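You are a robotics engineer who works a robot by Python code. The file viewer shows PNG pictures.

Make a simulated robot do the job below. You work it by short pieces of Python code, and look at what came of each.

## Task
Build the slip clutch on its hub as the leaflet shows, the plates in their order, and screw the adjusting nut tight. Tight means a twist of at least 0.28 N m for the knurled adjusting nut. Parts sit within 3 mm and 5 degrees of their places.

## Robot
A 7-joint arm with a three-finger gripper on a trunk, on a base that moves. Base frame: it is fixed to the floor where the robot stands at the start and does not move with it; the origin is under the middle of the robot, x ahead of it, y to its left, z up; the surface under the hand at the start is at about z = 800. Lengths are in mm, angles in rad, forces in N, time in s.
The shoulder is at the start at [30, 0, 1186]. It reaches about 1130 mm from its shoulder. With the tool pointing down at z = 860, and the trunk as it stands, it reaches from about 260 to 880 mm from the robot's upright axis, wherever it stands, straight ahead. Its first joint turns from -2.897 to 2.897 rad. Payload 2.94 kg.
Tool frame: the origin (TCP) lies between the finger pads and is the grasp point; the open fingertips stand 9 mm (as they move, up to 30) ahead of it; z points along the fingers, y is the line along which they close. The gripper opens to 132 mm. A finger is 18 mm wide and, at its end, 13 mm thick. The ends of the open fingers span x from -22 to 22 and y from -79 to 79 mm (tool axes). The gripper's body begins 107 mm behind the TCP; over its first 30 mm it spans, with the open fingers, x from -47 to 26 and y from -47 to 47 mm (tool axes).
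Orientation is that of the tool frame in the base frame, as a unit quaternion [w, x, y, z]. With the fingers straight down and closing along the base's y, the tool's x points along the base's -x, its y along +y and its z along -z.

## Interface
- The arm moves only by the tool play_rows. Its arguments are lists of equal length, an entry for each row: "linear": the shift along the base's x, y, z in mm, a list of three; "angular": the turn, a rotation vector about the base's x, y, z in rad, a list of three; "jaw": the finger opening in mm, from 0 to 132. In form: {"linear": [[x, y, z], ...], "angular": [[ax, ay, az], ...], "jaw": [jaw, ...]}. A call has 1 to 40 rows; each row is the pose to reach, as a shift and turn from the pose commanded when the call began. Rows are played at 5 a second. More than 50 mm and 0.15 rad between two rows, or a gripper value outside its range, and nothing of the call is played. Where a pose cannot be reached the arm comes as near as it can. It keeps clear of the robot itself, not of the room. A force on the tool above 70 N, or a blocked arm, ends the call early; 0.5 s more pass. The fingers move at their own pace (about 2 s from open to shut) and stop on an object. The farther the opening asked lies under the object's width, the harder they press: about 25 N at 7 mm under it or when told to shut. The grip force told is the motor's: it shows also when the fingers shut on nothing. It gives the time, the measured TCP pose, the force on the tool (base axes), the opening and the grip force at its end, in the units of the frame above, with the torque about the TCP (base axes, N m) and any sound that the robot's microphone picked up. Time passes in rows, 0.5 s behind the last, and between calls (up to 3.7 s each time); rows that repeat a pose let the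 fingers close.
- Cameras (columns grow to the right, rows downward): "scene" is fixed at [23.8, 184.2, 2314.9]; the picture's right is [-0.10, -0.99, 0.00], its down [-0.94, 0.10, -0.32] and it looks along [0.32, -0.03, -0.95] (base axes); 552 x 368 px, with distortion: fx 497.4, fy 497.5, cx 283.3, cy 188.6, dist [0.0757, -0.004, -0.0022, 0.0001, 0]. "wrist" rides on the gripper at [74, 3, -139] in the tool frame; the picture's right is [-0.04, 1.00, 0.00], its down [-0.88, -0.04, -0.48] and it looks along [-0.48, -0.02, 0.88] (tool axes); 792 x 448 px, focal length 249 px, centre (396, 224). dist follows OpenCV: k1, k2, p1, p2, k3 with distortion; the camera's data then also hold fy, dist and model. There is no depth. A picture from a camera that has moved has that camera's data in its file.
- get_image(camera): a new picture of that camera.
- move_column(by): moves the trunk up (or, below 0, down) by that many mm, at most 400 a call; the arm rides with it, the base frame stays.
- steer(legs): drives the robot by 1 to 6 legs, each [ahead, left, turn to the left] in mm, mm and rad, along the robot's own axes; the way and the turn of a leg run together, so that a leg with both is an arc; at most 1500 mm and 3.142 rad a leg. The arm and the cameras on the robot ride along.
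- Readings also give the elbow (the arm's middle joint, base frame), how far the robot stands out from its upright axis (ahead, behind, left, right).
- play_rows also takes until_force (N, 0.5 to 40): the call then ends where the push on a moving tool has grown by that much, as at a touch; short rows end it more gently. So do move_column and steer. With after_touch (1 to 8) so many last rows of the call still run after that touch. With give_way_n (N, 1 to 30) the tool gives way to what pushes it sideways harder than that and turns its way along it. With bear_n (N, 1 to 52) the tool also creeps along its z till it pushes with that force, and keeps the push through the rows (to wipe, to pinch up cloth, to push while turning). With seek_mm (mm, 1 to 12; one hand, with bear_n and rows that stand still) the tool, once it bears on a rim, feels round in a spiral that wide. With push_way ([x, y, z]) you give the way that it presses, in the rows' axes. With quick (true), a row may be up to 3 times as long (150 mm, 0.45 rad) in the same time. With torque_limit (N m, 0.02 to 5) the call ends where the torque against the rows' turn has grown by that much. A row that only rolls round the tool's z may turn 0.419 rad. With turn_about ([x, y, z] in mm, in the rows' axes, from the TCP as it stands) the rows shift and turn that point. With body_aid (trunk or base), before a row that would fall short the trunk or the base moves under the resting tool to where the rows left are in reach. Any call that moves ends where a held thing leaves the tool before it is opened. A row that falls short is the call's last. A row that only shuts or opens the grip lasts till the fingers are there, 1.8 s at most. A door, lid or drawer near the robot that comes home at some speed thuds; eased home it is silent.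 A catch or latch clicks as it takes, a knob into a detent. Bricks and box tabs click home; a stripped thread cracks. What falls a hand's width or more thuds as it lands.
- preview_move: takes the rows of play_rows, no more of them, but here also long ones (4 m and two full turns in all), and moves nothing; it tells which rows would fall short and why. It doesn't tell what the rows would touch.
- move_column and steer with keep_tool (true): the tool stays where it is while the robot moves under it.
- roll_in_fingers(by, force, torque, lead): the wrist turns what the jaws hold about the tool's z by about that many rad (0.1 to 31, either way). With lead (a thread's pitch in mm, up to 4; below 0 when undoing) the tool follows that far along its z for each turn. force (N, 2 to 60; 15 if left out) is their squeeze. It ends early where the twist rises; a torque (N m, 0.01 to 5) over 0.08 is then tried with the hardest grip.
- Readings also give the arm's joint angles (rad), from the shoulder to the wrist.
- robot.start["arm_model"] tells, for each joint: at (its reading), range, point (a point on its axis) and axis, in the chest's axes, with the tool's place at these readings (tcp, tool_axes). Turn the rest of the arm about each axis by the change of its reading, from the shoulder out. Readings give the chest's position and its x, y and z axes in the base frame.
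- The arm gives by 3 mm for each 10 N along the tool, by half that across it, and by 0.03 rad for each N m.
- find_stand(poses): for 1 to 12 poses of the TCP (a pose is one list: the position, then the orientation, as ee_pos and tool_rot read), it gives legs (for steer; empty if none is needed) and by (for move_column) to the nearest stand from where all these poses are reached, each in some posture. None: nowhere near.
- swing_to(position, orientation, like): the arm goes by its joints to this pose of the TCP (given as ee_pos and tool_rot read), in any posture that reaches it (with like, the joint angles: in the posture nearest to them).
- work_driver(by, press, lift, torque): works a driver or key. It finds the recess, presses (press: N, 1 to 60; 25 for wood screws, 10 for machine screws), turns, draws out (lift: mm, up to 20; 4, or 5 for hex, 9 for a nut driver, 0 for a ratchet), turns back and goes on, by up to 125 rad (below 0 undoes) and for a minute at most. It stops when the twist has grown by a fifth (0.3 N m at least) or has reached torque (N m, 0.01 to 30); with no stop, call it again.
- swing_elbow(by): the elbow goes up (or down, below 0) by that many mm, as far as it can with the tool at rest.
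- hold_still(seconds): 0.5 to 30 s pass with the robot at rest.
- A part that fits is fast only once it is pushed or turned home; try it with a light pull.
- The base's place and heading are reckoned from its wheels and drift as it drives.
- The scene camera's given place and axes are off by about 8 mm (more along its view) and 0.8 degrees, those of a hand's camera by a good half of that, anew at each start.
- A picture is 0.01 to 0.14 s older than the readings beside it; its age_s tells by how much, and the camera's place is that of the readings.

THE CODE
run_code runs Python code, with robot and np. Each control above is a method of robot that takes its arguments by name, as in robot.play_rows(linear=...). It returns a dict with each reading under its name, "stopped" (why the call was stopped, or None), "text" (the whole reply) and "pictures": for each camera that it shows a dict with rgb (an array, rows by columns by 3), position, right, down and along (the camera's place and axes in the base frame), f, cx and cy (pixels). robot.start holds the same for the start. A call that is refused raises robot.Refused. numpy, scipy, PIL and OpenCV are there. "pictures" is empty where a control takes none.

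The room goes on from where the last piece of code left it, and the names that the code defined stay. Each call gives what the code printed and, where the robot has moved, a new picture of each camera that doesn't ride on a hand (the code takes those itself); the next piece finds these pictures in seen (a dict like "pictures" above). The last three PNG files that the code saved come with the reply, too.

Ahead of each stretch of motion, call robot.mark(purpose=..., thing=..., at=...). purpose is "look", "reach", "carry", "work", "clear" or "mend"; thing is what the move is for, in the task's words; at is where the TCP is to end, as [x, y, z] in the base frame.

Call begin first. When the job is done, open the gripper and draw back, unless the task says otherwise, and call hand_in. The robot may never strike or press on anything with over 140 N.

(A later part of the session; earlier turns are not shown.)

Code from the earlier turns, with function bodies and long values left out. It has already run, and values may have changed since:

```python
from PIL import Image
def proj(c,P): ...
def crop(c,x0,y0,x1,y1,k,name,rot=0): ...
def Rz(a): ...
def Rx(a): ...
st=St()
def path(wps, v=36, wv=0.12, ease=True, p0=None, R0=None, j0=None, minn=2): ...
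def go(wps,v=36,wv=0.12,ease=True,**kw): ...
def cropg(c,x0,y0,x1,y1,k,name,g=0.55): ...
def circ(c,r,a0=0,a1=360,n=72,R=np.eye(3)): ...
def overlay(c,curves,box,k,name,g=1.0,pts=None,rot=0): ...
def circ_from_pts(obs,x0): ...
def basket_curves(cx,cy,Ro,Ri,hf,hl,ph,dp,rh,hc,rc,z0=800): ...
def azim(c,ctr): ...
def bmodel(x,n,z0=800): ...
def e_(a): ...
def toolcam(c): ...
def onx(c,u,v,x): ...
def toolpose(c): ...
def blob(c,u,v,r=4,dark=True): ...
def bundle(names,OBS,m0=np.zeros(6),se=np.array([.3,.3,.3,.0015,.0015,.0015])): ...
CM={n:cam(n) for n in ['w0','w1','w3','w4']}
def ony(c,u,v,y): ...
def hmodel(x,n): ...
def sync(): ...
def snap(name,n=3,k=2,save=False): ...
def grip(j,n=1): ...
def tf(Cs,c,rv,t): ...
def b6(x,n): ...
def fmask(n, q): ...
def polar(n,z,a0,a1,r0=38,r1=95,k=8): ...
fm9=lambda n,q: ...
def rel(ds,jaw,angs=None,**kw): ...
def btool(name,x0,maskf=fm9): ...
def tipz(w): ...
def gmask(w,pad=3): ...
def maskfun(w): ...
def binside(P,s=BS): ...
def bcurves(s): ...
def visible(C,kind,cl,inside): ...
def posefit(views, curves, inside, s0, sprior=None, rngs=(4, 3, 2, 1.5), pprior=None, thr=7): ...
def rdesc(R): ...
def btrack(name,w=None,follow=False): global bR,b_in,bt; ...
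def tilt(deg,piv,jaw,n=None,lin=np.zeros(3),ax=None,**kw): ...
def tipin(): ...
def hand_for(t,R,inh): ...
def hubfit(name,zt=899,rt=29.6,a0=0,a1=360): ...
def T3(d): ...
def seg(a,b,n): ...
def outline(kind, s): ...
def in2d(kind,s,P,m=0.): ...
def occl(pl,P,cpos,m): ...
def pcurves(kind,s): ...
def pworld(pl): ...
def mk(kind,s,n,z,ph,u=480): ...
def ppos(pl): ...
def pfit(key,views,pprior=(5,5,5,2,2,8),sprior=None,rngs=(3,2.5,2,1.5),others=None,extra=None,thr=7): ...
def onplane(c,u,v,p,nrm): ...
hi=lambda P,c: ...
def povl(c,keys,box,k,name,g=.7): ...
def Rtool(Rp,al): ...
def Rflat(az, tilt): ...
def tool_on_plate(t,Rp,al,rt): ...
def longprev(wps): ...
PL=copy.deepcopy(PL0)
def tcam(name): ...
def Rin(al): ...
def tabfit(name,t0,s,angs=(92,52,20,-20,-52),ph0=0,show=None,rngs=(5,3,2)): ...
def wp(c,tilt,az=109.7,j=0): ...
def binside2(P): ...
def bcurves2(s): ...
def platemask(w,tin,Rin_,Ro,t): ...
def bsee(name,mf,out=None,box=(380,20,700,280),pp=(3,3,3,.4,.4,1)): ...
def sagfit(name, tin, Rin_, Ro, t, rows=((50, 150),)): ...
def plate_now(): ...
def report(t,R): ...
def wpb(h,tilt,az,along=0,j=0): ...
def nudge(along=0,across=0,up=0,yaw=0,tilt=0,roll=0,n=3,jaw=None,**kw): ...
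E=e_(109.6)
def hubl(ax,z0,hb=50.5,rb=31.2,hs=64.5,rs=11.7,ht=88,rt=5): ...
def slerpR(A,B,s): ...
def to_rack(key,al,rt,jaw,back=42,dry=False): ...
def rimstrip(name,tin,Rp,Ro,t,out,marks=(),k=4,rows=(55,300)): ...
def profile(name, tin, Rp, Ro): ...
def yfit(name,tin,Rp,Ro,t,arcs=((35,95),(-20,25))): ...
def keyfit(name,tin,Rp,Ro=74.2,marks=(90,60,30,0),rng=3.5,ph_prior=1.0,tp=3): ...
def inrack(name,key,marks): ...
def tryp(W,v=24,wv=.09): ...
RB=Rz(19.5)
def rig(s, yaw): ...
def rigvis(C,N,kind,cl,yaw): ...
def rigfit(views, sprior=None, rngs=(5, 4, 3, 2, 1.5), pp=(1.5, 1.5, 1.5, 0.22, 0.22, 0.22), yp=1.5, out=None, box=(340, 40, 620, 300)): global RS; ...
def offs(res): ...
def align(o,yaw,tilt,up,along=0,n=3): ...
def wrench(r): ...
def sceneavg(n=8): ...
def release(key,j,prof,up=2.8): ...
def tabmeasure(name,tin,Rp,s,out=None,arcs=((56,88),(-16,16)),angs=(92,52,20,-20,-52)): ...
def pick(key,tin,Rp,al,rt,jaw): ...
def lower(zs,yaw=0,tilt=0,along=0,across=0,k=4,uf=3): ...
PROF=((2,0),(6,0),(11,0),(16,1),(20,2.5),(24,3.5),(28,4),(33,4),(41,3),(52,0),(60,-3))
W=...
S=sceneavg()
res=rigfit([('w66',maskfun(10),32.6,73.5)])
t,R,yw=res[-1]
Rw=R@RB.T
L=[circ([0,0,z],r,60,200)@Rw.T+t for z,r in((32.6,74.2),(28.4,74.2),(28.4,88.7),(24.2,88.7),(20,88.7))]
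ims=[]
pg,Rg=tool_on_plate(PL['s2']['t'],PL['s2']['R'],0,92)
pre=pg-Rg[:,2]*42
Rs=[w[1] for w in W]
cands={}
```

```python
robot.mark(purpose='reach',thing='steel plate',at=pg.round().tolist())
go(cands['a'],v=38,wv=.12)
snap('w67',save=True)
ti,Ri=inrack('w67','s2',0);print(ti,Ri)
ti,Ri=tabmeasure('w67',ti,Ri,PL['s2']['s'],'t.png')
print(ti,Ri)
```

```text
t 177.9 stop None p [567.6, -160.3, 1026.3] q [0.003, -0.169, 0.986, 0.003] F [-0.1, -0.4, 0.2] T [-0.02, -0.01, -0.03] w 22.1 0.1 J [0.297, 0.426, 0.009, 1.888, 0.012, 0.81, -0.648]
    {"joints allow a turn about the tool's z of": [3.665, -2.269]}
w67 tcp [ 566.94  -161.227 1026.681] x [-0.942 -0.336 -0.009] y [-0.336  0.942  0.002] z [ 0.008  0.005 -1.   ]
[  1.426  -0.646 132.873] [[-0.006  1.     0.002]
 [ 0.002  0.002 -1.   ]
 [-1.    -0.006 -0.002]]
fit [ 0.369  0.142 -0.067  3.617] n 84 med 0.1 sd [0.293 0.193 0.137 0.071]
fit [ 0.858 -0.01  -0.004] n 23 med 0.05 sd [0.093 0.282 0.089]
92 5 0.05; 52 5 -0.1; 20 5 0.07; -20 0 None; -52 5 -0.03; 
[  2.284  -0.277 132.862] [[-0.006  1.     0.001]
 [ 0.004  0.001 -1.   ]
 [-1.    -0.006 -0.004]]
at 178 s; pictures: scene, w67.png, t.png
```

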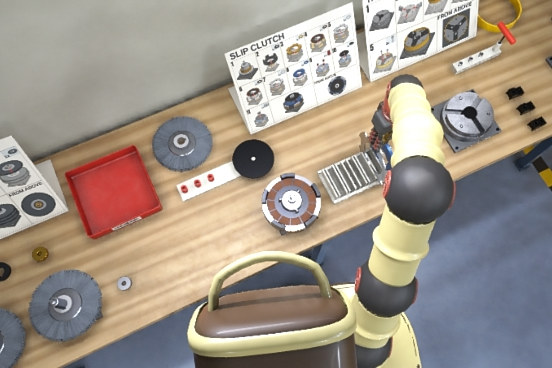

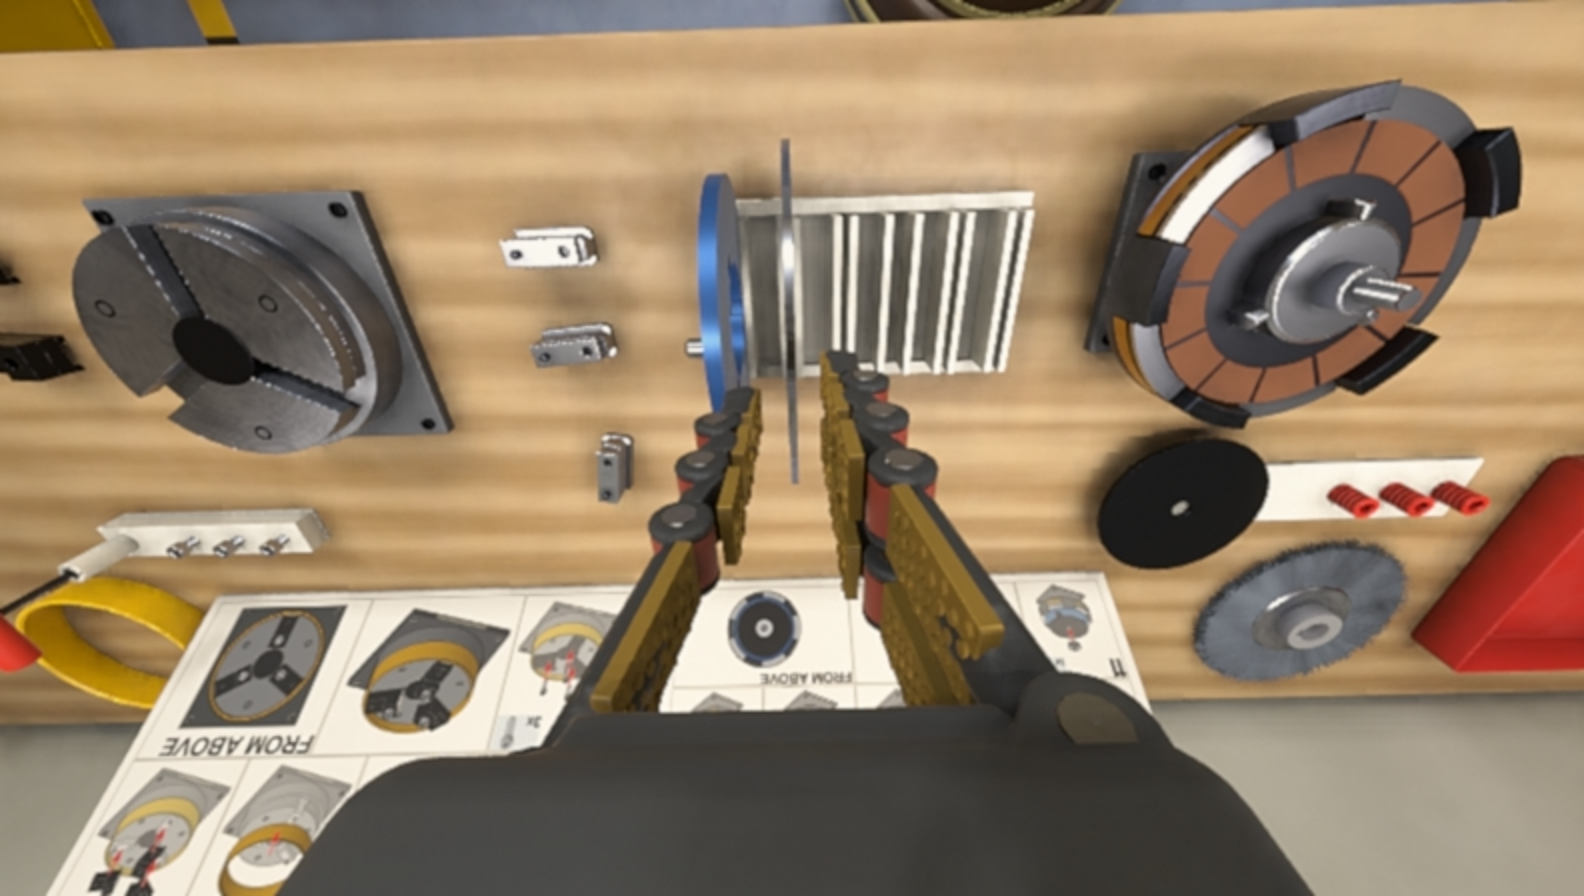

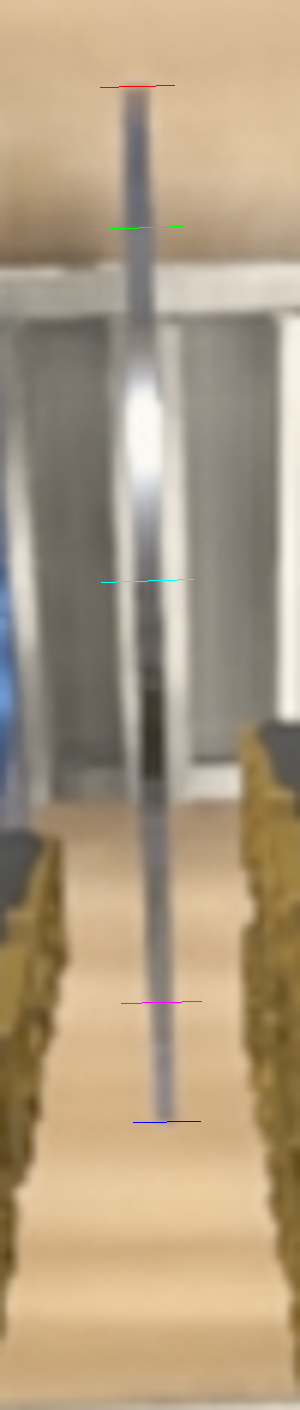

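```python
tin=pick('s2',ti,Ri,0,92,22);wrench(st.r)
snap('w68',save=True)
ti,Ri=tabmeasure('w68',tin,Rin(0),PL['s2']['s'],'t.png')
print(ti,Ri)
```

```text
t 179.3 stop None p [565.8, -161.5, 986.5] q [0.002, -0.171, 0.985, -0.002] F [1.2, -0.4, 0.5] T [-0.01, -0.01, 0.01] w 22.1 0.1 J [0.291, 0.463, 0.047, 1.897, 0.002, 0.726, -0.635]
    {"joints allow a turn about the tool's z of": [3.665, -2.269]}
t 180.3 stop None p [565.5, -160.2, 985.8] q [0.002, -0.171, 0.985, -0.002] F [-1.0, 0.7, -0.7] T [-0.04, 0.02, 0.02] w 4.3 23.4 J [0.293, 0.464, 0.047, 1.895, 0.0, 0.726, -0.637]
    {'mean force': [-0.08, 0.06, 0.07], "joints allow a turn about the tool's z of": [3.665, -2.269]}
in tool [ 1.75   0.086 92.343]
t 182.9 stop None p [566.2, -159.8, 1035.3] q [0.002, -0.171, 0.985, -0.001] F [0.0, 1.0, -3.6] T [0.0, -0.03, 0.02] w 4.3 23.2 J [0.293, 0.408, 0.016, 1.881, 0.002, 0.827, -0.637]
    {"joints allow a turn about the tool's z of": [3.665, -2.269]}
   F along 0.9 across -0.3 up -3.6 | T pitch -0.01 roll -0.03 yaw 0.02
w68 tcp [ 565.225 -161.947 1034.966] x [-0.942 -0.337 -0.001] y [-0.337  0.942 -0.003] z [ 0.002 -0.002 -1.   ]
fit [ 0.636 -0.493 -0.217  3.964] n 61 med 0.13 sd [0.416 0.272 0.177 0.08 ]
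fit [-1.086 -0.262 -0.693] n 23 med 0.08 sd [0.084 0.226 0.078]
92 5 -0.0; 52 0 None; 20 5 0.0; -20 5 -1.34; -52 5 0.01; 
[ 0.664  0.636 92.081] [[-0.012  1.    -0.004]
 [-0.009 -0.004 -1.   ]
 [-1.    -0.012  0.009]]
at 183 s; pictures: scene, w68.png, t.png
```

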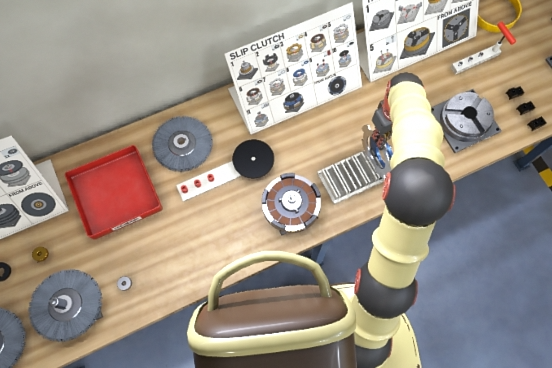

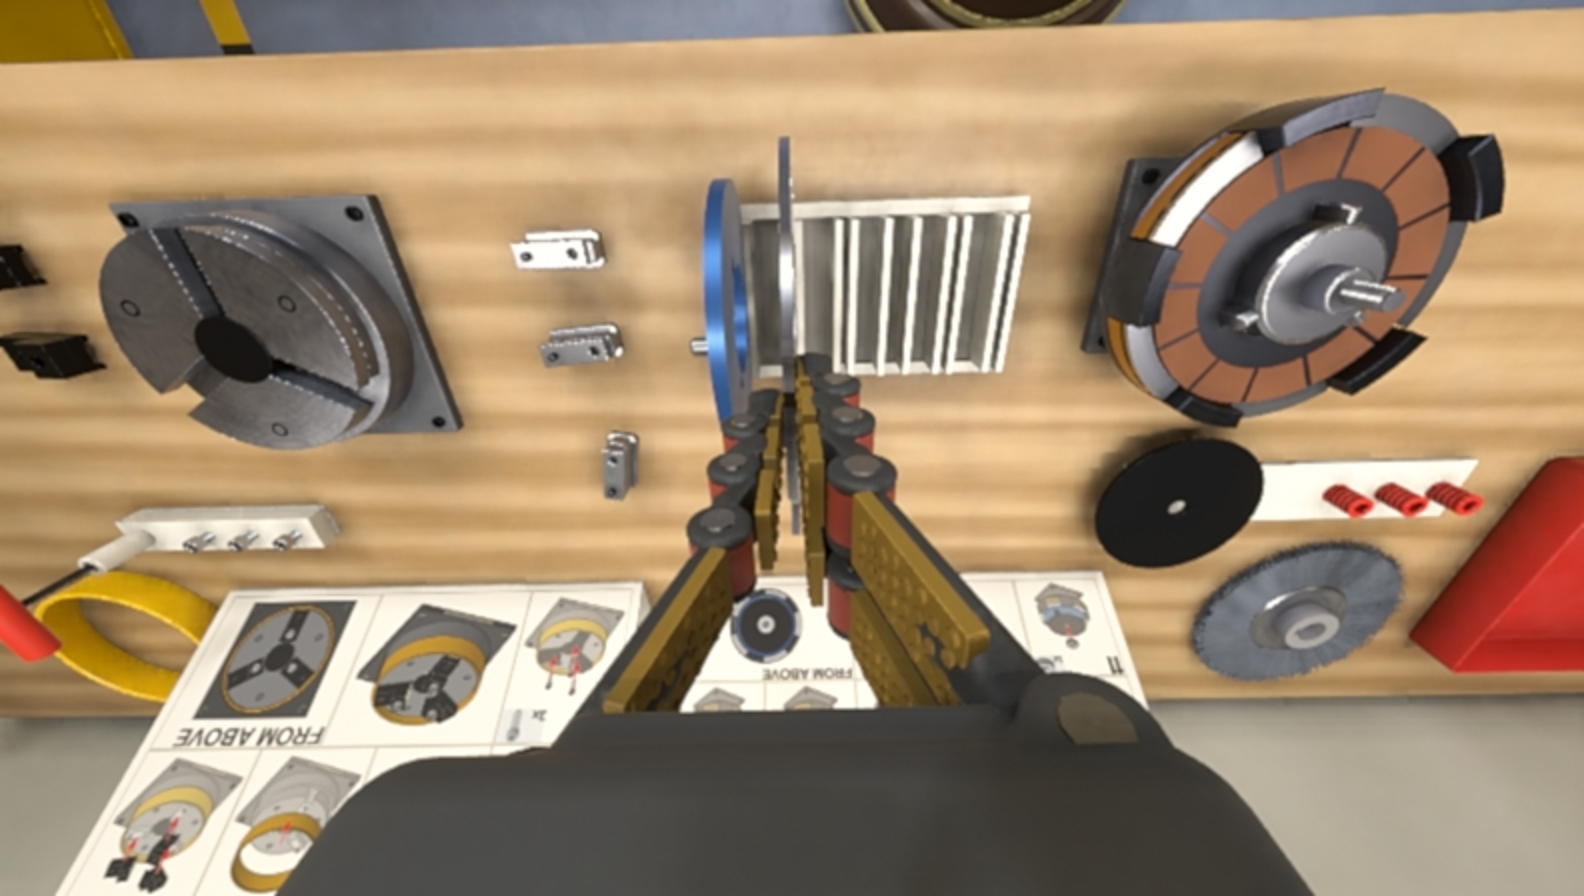

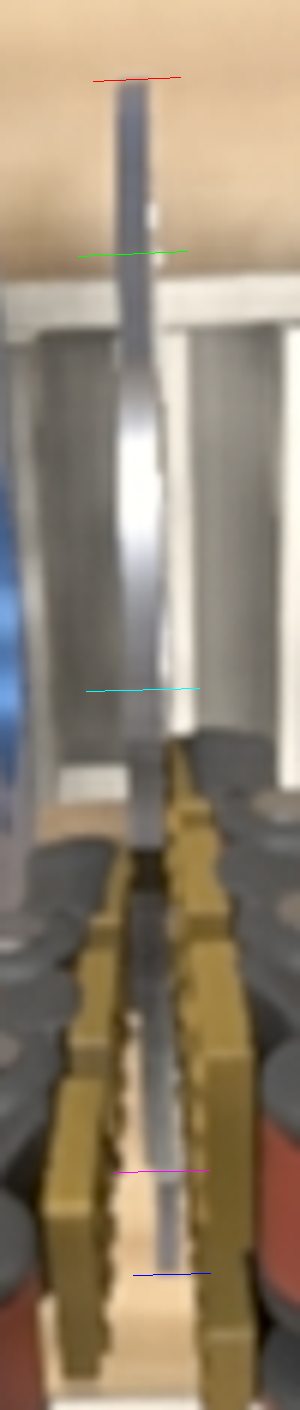

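```python
inh=(np.array([.7,2.0,92.4]),Rx(-2.0)@Rin(0)@Rz(-.5))
W=[wp([561,-146,975],89),wp([538,-80,1020],70),wp([500,15,1036],44),wp([472,80,1010],22),wp([460,99,985],10),wp([456.5,106,960],8),wp([456.3,106.6,917],8)]
n,tx=tryp(W,22,.085);print(n,tx);assert 'every' in tx
robot.mark(purpose='carry',thing='steel plate',at=[426,192,905])
r=go(W,v=22,wv=.085);wrench(r)
snap('w69')
ti,Ri=tabmeasure('w69',inh[0],inh[1],PL['s2']['s'],'t.png')
print(ti,Ri);inh=(ti,Ri)
res=rigfit([('w69',platemask(4.1,ti,Ri,88.7,4.2),32.6,73.8)],out='r.png')
o=offs(res[-1]);print(plate_now()[0])
S=sceneavg();crop(S,257,168,327,238,15,'s.png')
```

```text
25 every row is in reach
t 188.5 stop None p [426.8, 195.9, 928.6] q [0.12, -0.131, 0.736, -0.653] F [-0.4, -0.9, -4.1] T [0.3, 0.14, 0.02] w 4.3 23.1 J [-0.974, 0.85, 0.333, 1.71, -0.948, 1.593, 1.381]
    {"joints allow a turn about the tool's z of": [1.571, -4.363]}
   F along -0.7 across 0.7 up -4.1 | T pitch 0.33 roll 0.03 yaw 0.02
w69 tcp [426.22  194.866 929.327] x [-0.937 -0.349 -0.005] y [-0.036  0.111 -0.993] z [ 0.348 -0.93  -0.116]
fit [-0.065  0.172 -0.089  3.708] n 66 med 0.23 sd [0.477 0.3   0.217 0.107]
fit [-0.035  0.508  0.375] n 27 med 0.13 sd [0.088 0.229 0.091]
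92 4 0.02; 52 5 -0.23; 20 5 0.17; -20 5 -0.47; -52 5 0.08; 
[ 0.665  1.935 92.908] [[-0.002  1.    -0.002]
 [-0.032 -0.002 -0.999]
 [-0.999 -0.002  0.032]]
w69 hub seen [457.121 104.255 852.445] rot [-0.079  0.155 -0.048] basket yaw 73.1 n 148 sd [0.15 0.24 0.19]
med px 0.12
plate on hub: {'along': 3.7, 'across': -1.9, 'up': 64.2, 'tilt': 8.5, 'roll': 0.2, 'yaw': 110.4} basket yaw 73.1
[457.826 108.407 916.602]
at 189 s; pictures: scene, t.png, r.png, s.png
```

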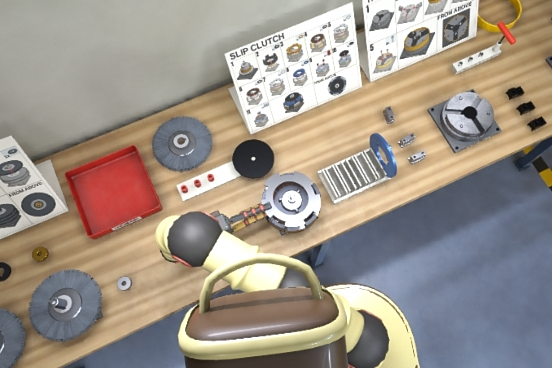

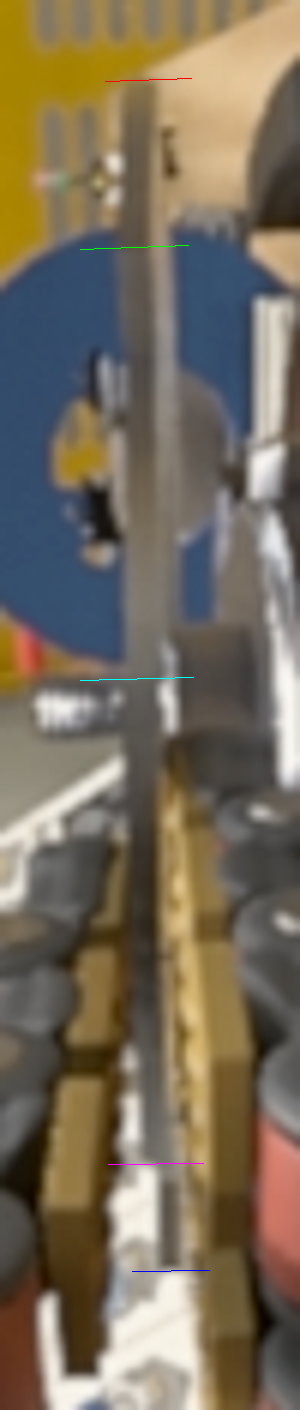

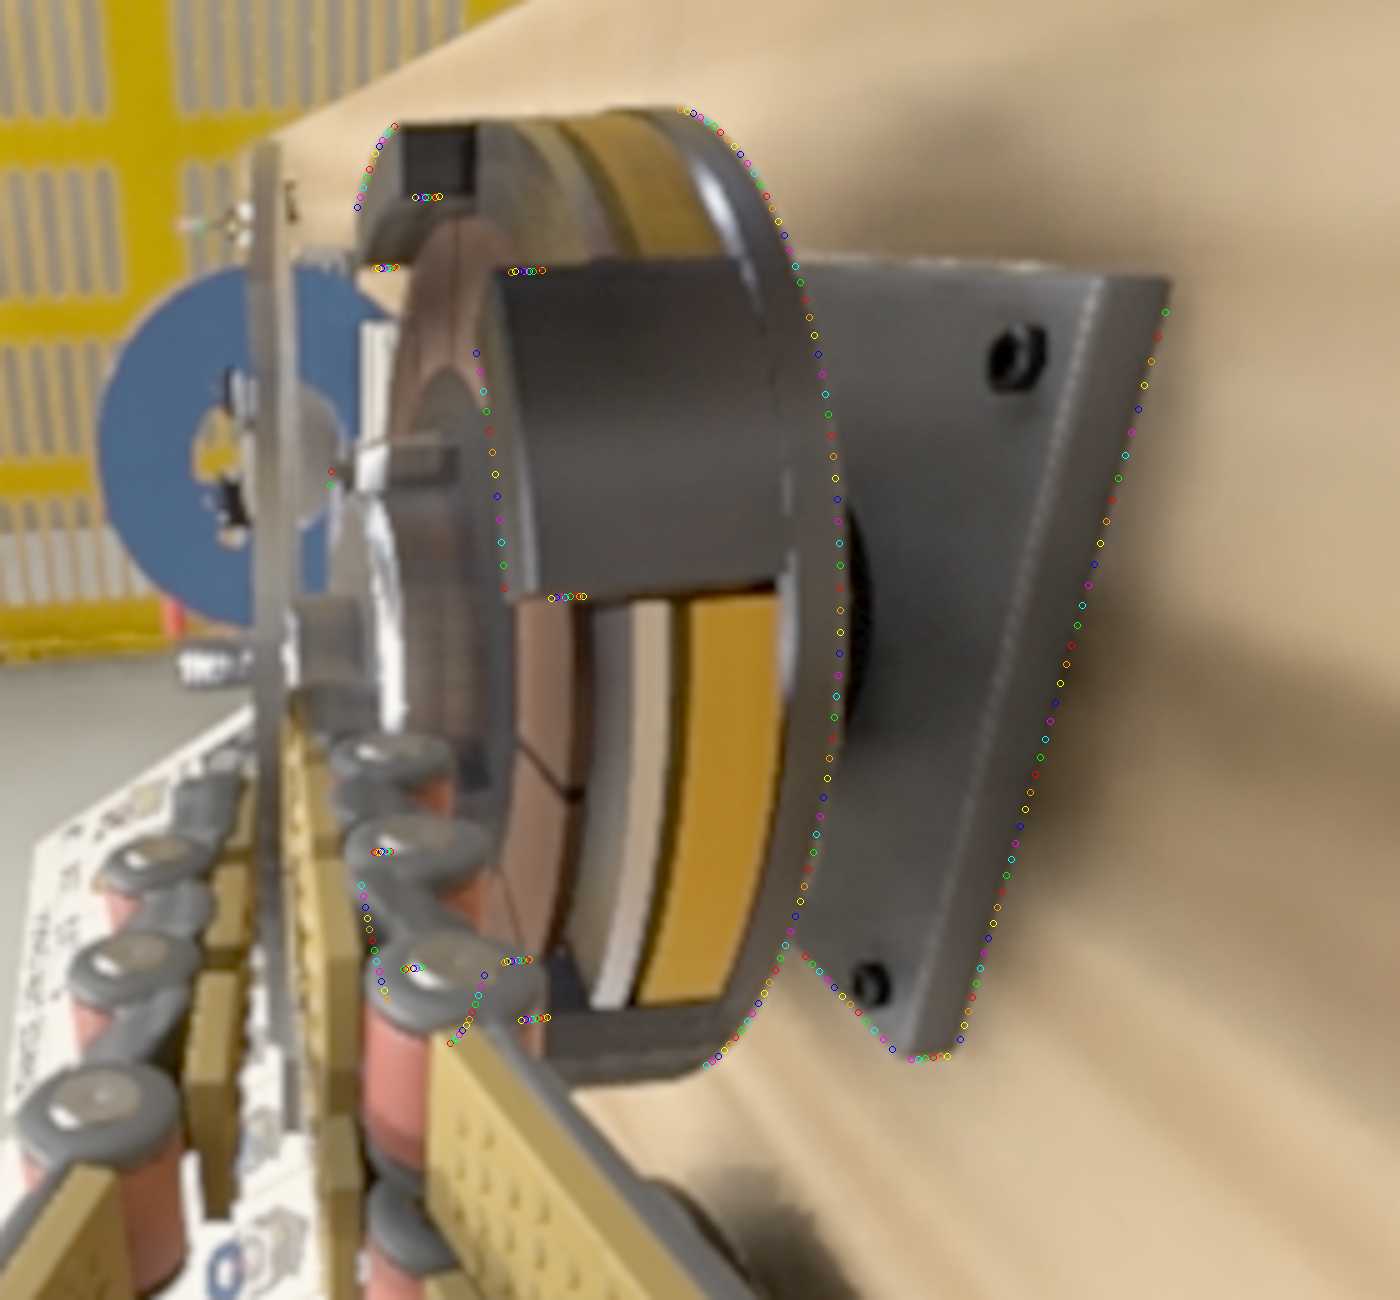

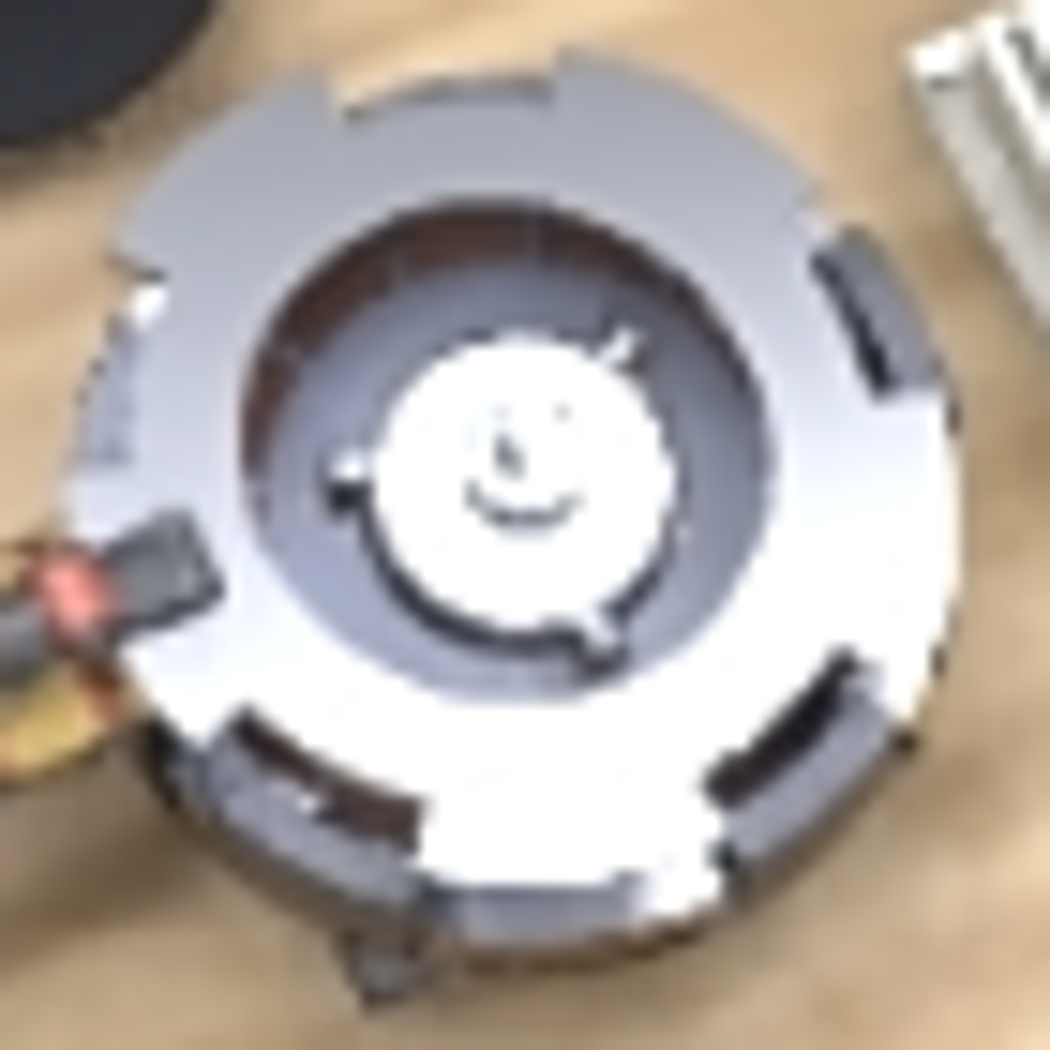

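```python
r=nudge(along=1.4-o['along'],across=.8-o['across'],up=57.5-o['up'],yaw=109.4-o['yaw'],n=4)
snap('w70')
res=rigfit([('w70',platemask(4.1,inh[0],inh[1],88.7,4.2),32.6,73.5)])
o=offs(res[-1]);print(plate_now()[0])
S=sceneavg();crop(S,257,168,327,238,15,'s.png')
```

```text
t 190.4 stop None p [424.8, 191.6, 922.6] q [0.114, -0.124, 0.733, -0.659] F [-0.1, 0.5, -4.0] T [0.32, 0.11, 0.02] w 4.3 23.5 J [-0.965, 0.867, 0.337, 1.696, -0.937, 1.602, 1.388]
    {"joints allow a turn about the tool's z of": [1.571, -4.363]}
w70 tcp [425.23  191.309 923.041] x [-0.943 -0.332 -0.007] y [-0.029  0.103 -0.994] z [ 0.331 -0.938 -0.107]
w70 hub seen [457.004 104.493 851.9  ] rot [ 0.052  0.121 -0.073] basket yaw 73.2 n 138 sd [0.16 0.24 0.19]
med px 0.16
plate on hub: {'along': 0.4, 'across': 1.8, 'up': 59.3, 'tilt': 7.9, 'roll': 0.4, 'yaw': 109.4} basket yaw 73.2
[455.29  104.181 911.168]
at 190 s; pictures: scene, s.png
```

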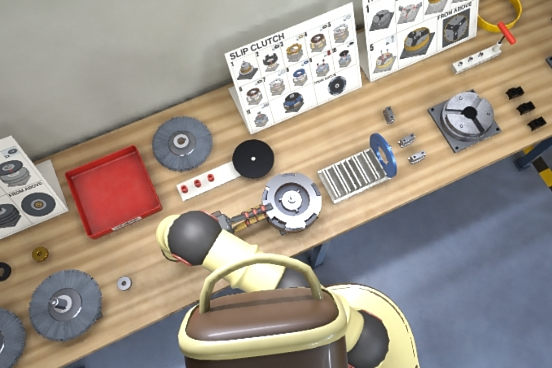

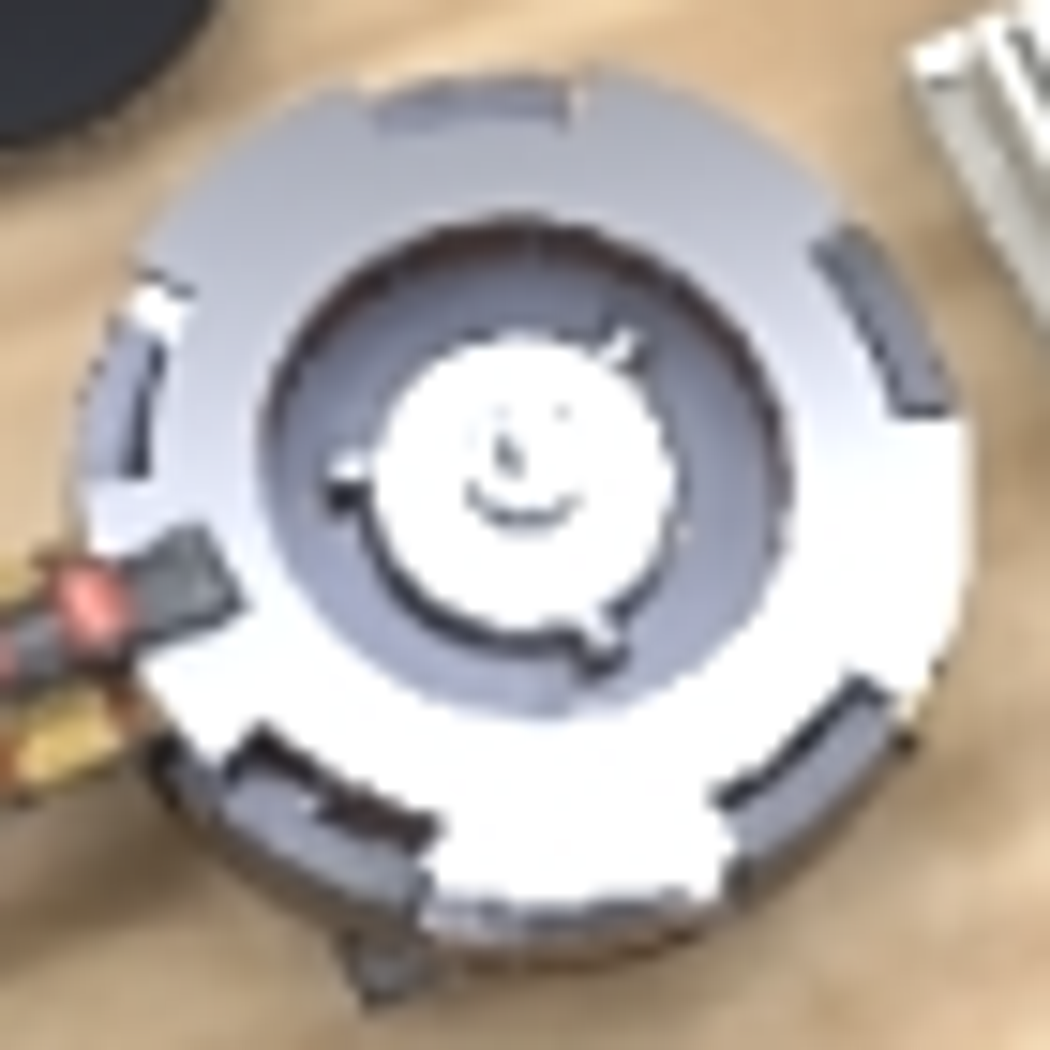

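```python
zs=np.r_[1,2.2,np.arange(3.5,18.6,1.5)]
r=lower(zs,along=1.2,across=-1.0,k=2)
snap('w71');print(plate_now()[0])
cropg(CM['w71'],330,50,500,230,8,'c.png',.7)
S=sceneavg();crop(S,257,168,327,238,15,'s.png')
```

```text
t 193.5 stop None p [425.8, 192.6, 905.8] q [0.115, -0.122, 0.73, -0.662] F [0.6, 1.0, -1.7] T [-0.03, 0.02, -0.02] w 4.3 23.3 J [-0.965, 0.913, 0.344, 1.662, -0.937, 1.604, 1.398]
    {"joints allow a turn about the tool's z of": [1.571, -4.363]}
   F along 0.7 across -0.9 up -1.7 | T pitch -0.02 roll 0.03 yaw -0.02
w71 tcp [425.95  192.726 906.524] x [-0.944 -0.329 -0.006] y [-0.025  0.09  -0.996] z [ 0.329 -0.94  -0.093]
[455.795 105.359 895.923]
at 193 s; pictures: scene, c.png, s.png
```

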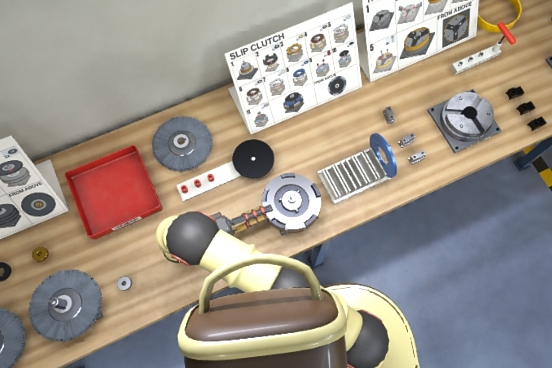

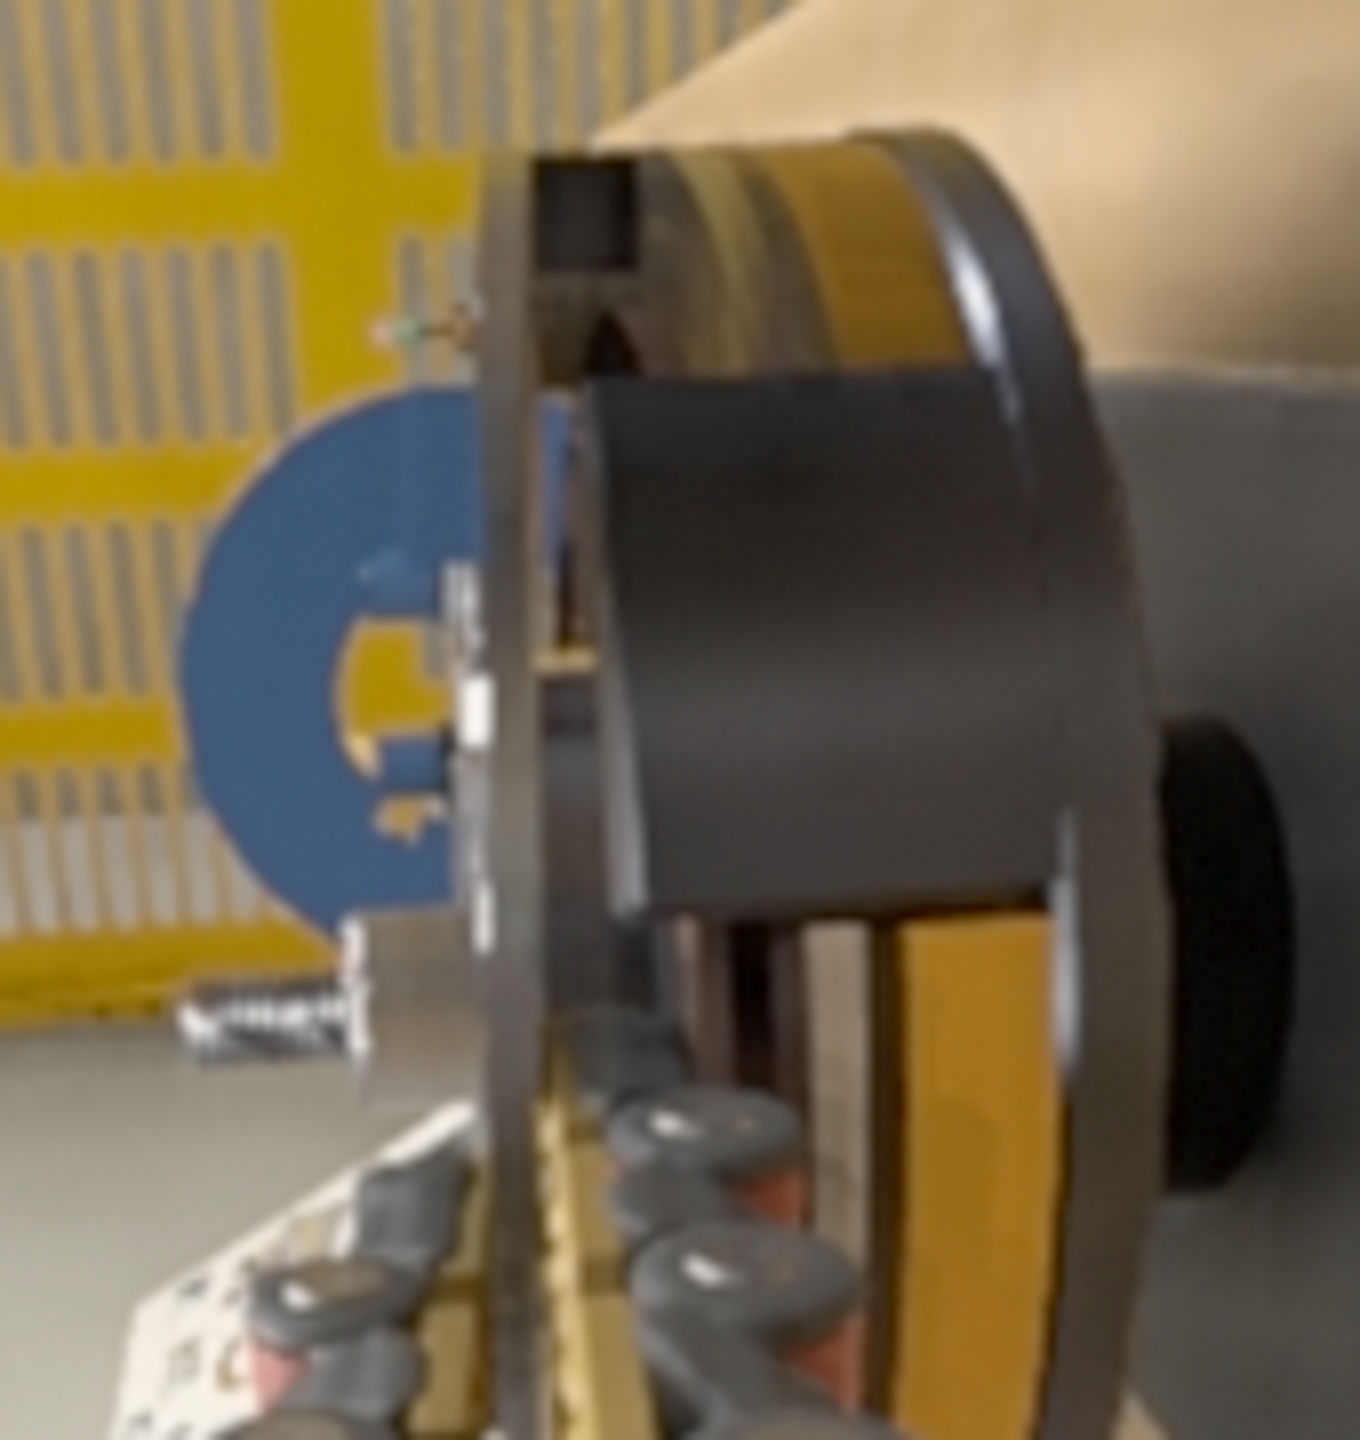

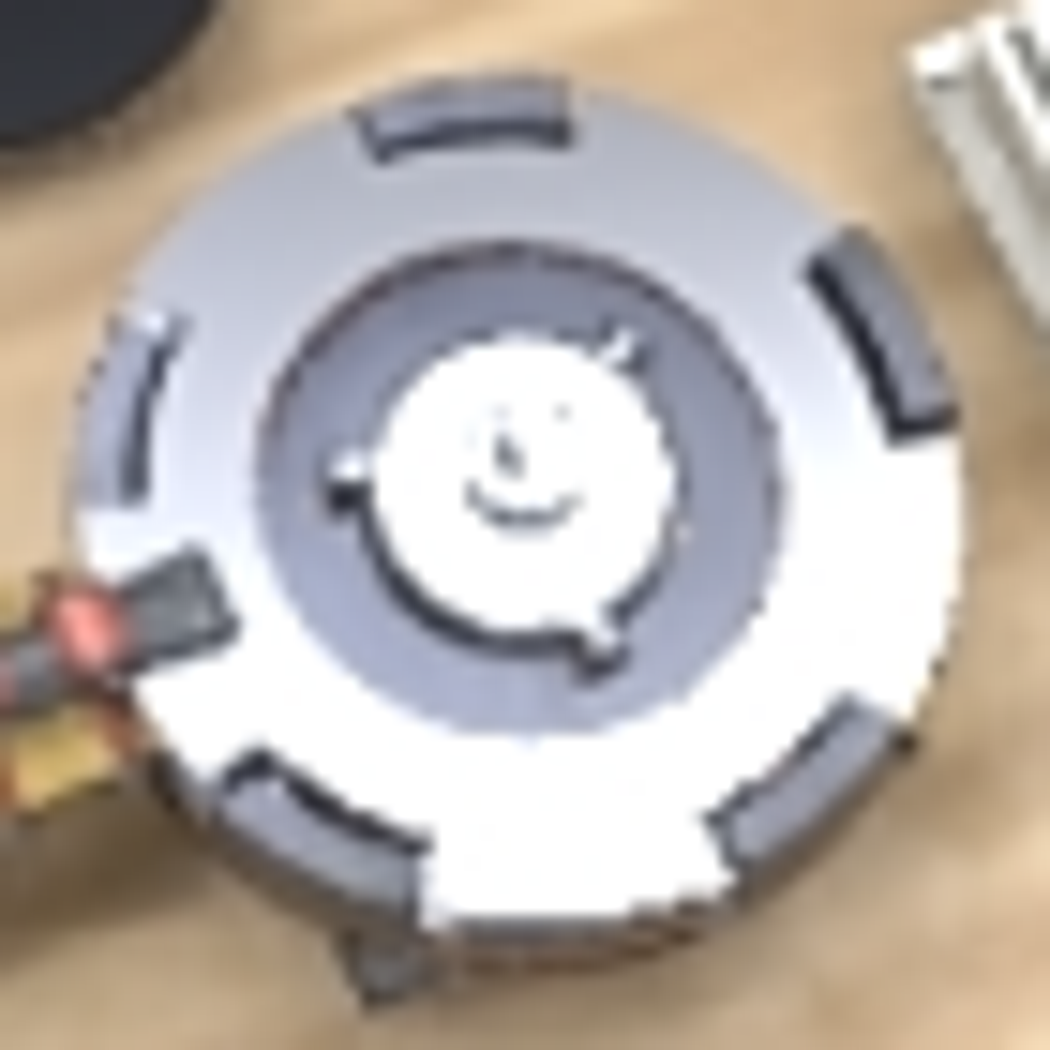

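```python
release('s2',10,PROF,up=1.6);wrench(st.r)
snap('w72')
S=sceneavg();crop(S,257,168,327,238,15,'s.png')
cropg(CM['w72'],330,50,500,230,8,'c.png',.7)
```

```text
t 197.6 stop None p [406.2, 247.9, 908.9] q [0.113, -0.124, 0.733, -0.659] F [0.2, -0.3, -0.9] T [-0.02, -0.02, -0.02] w 10.0 0.1 J [-1.049, 0.942, 0.311, 1.58, -0.859, 1.663, 1.344]
    {"joints allow a turn about the tool's z of": [1.571, -4.363]}
chest axes: [[1.0, -0.0001, -0.0033], [0.0, 1.0, -0.0053], [0.0033, 0.0053, 1.0]]
   F along -0.3 across -0.1 up -0.9 | T pitch -0.03 roll -0.01 yaw -0.02
w72 tcp [405.125 248.693 908.285] x [-0.944 -0.331 -0.001] y [-0.033  0.099 -0.994] z [ 0.329 -0.938 -0.105]
at 198 s; pictures: scene, s.png, c.png
```

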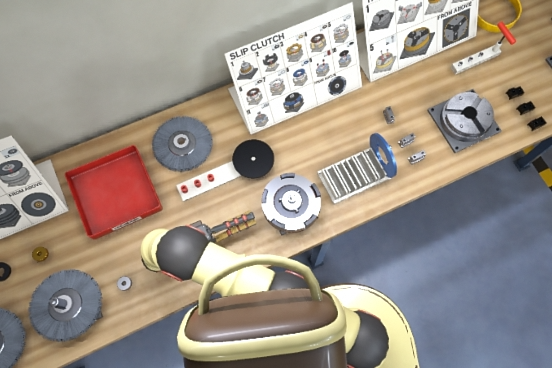

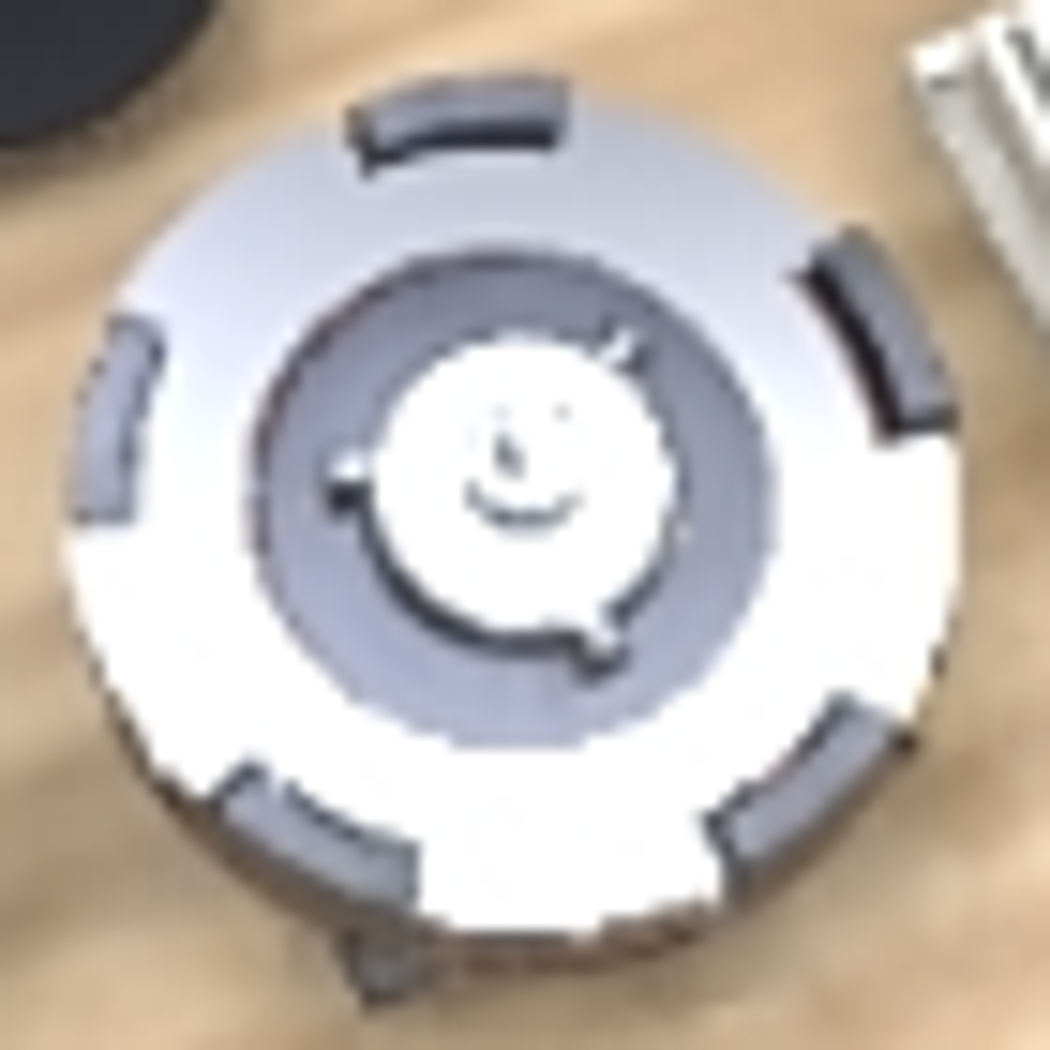

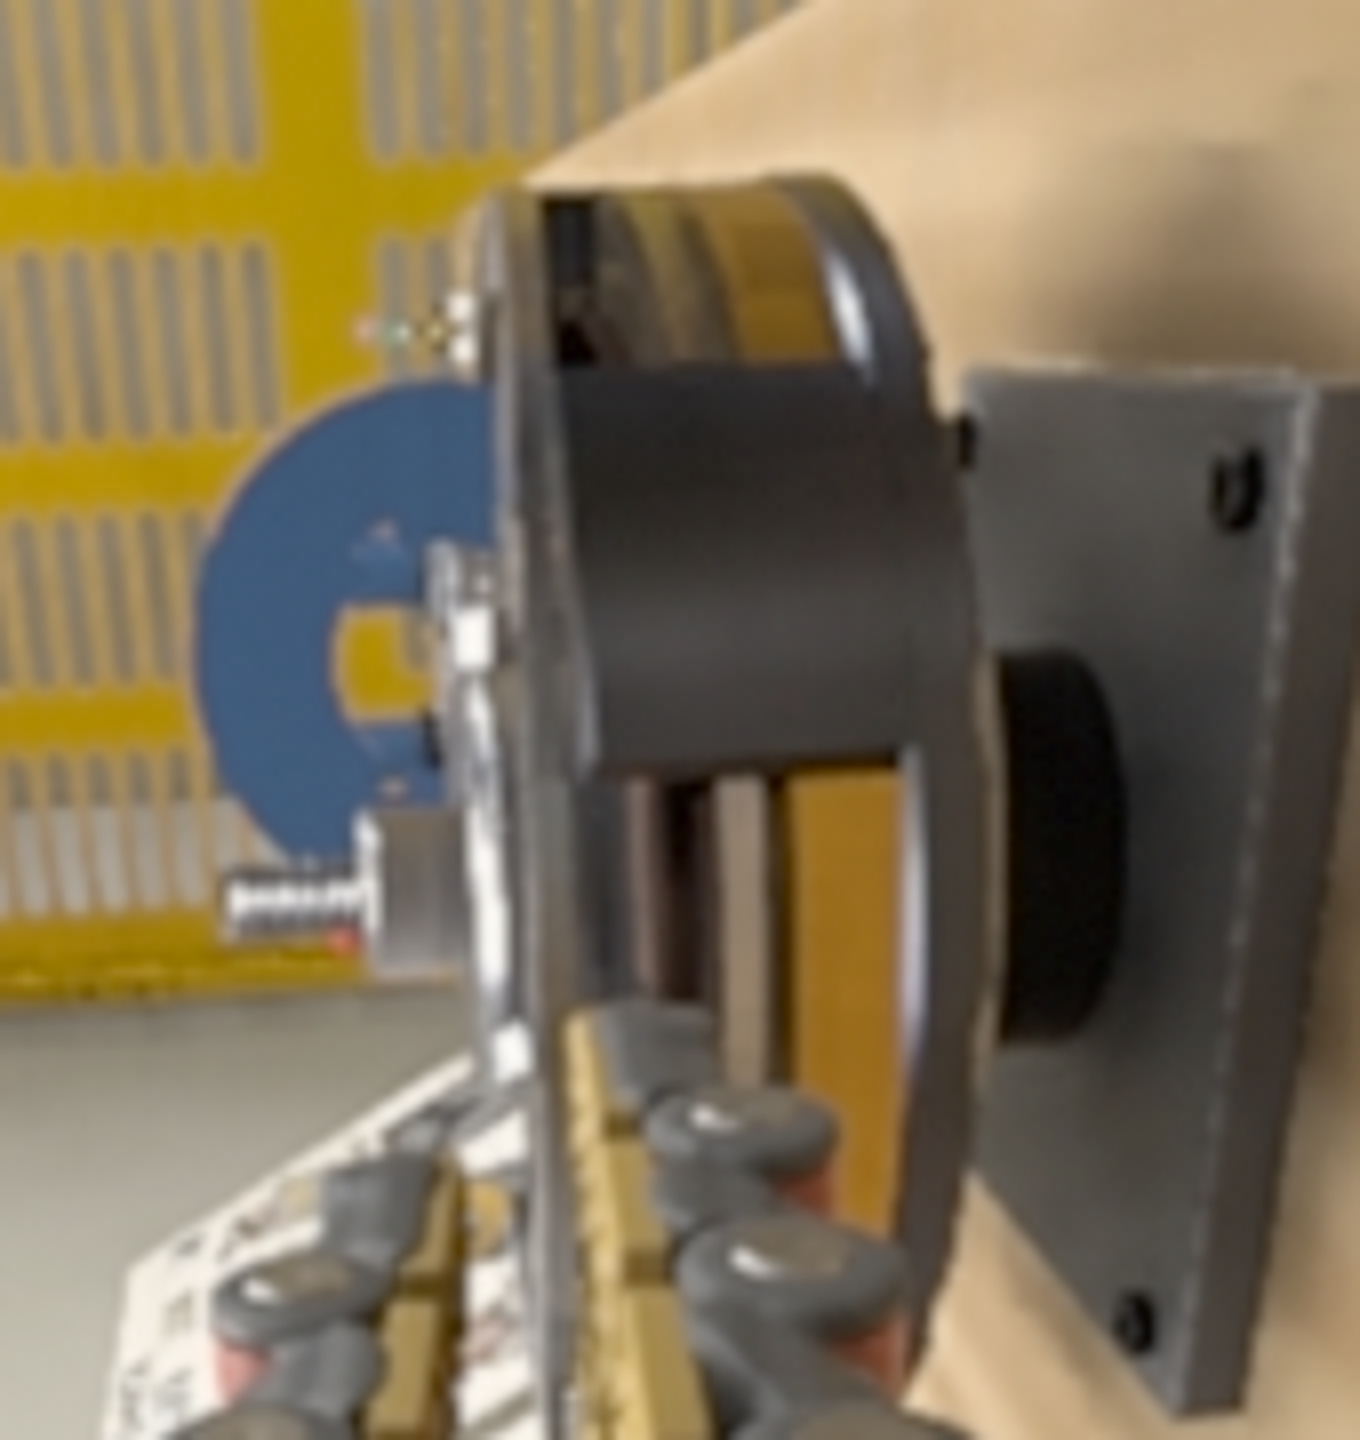

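```python
tip=st.p+st.R[:,2]*29.6;print(tip,(tip[:2]-[457,104])@E[:2])
robot.mark(purpose='mend',thing='steel plate',at=(st.p-E*36).round().tolist())
ds=[-E*s+[0,0,.5] for s in (4,9,14,19,24,28,30,31,32,33,34,35,36,37,38)]
r=rel(ds,10,until_force=3);wrench(r)
snap('w73')
tip=st.p+st.R[:,2]*29.6;print(tip,(tip[:2]-[457,104])@E[:2])
S=sceneavg();crop(S,257,168,327,238,15,'s.png')
cropg(CM['w73'],330,50,500,230,8,'c.png',.7)
```

```text
[414.866 220.914 905.183] 124.27395709298965
t 200.8 stop None p [419.1, 214.0, 909.3] q [0.113, -0.124, 0.733, -0.659] F [0.3, 0.4, 0.7] T [0.0, 0.0, 0.0] w 10.0 0.1 J [-0.998, 0.909, 0.339, 1.632, -0.906, 1.623, 1.372]
    {"joints allow a turn about the tool's z of": [1.571, -4.363]}
   F along 0.3 across -0.4 up 0.7 | T pitch 0.00 roll 0.00 yaw 0.00
w73 tcp [417.575 214.913 909.807] x [-0.944 -0.331 -0.005] y [-0.03   0.1   -0.995] z [ 0.33  -0.938 -0.104]
[427.329 187.137 906.724] 88.27337092556182
at 201 s; pictures: scene, s.png, c.png
```

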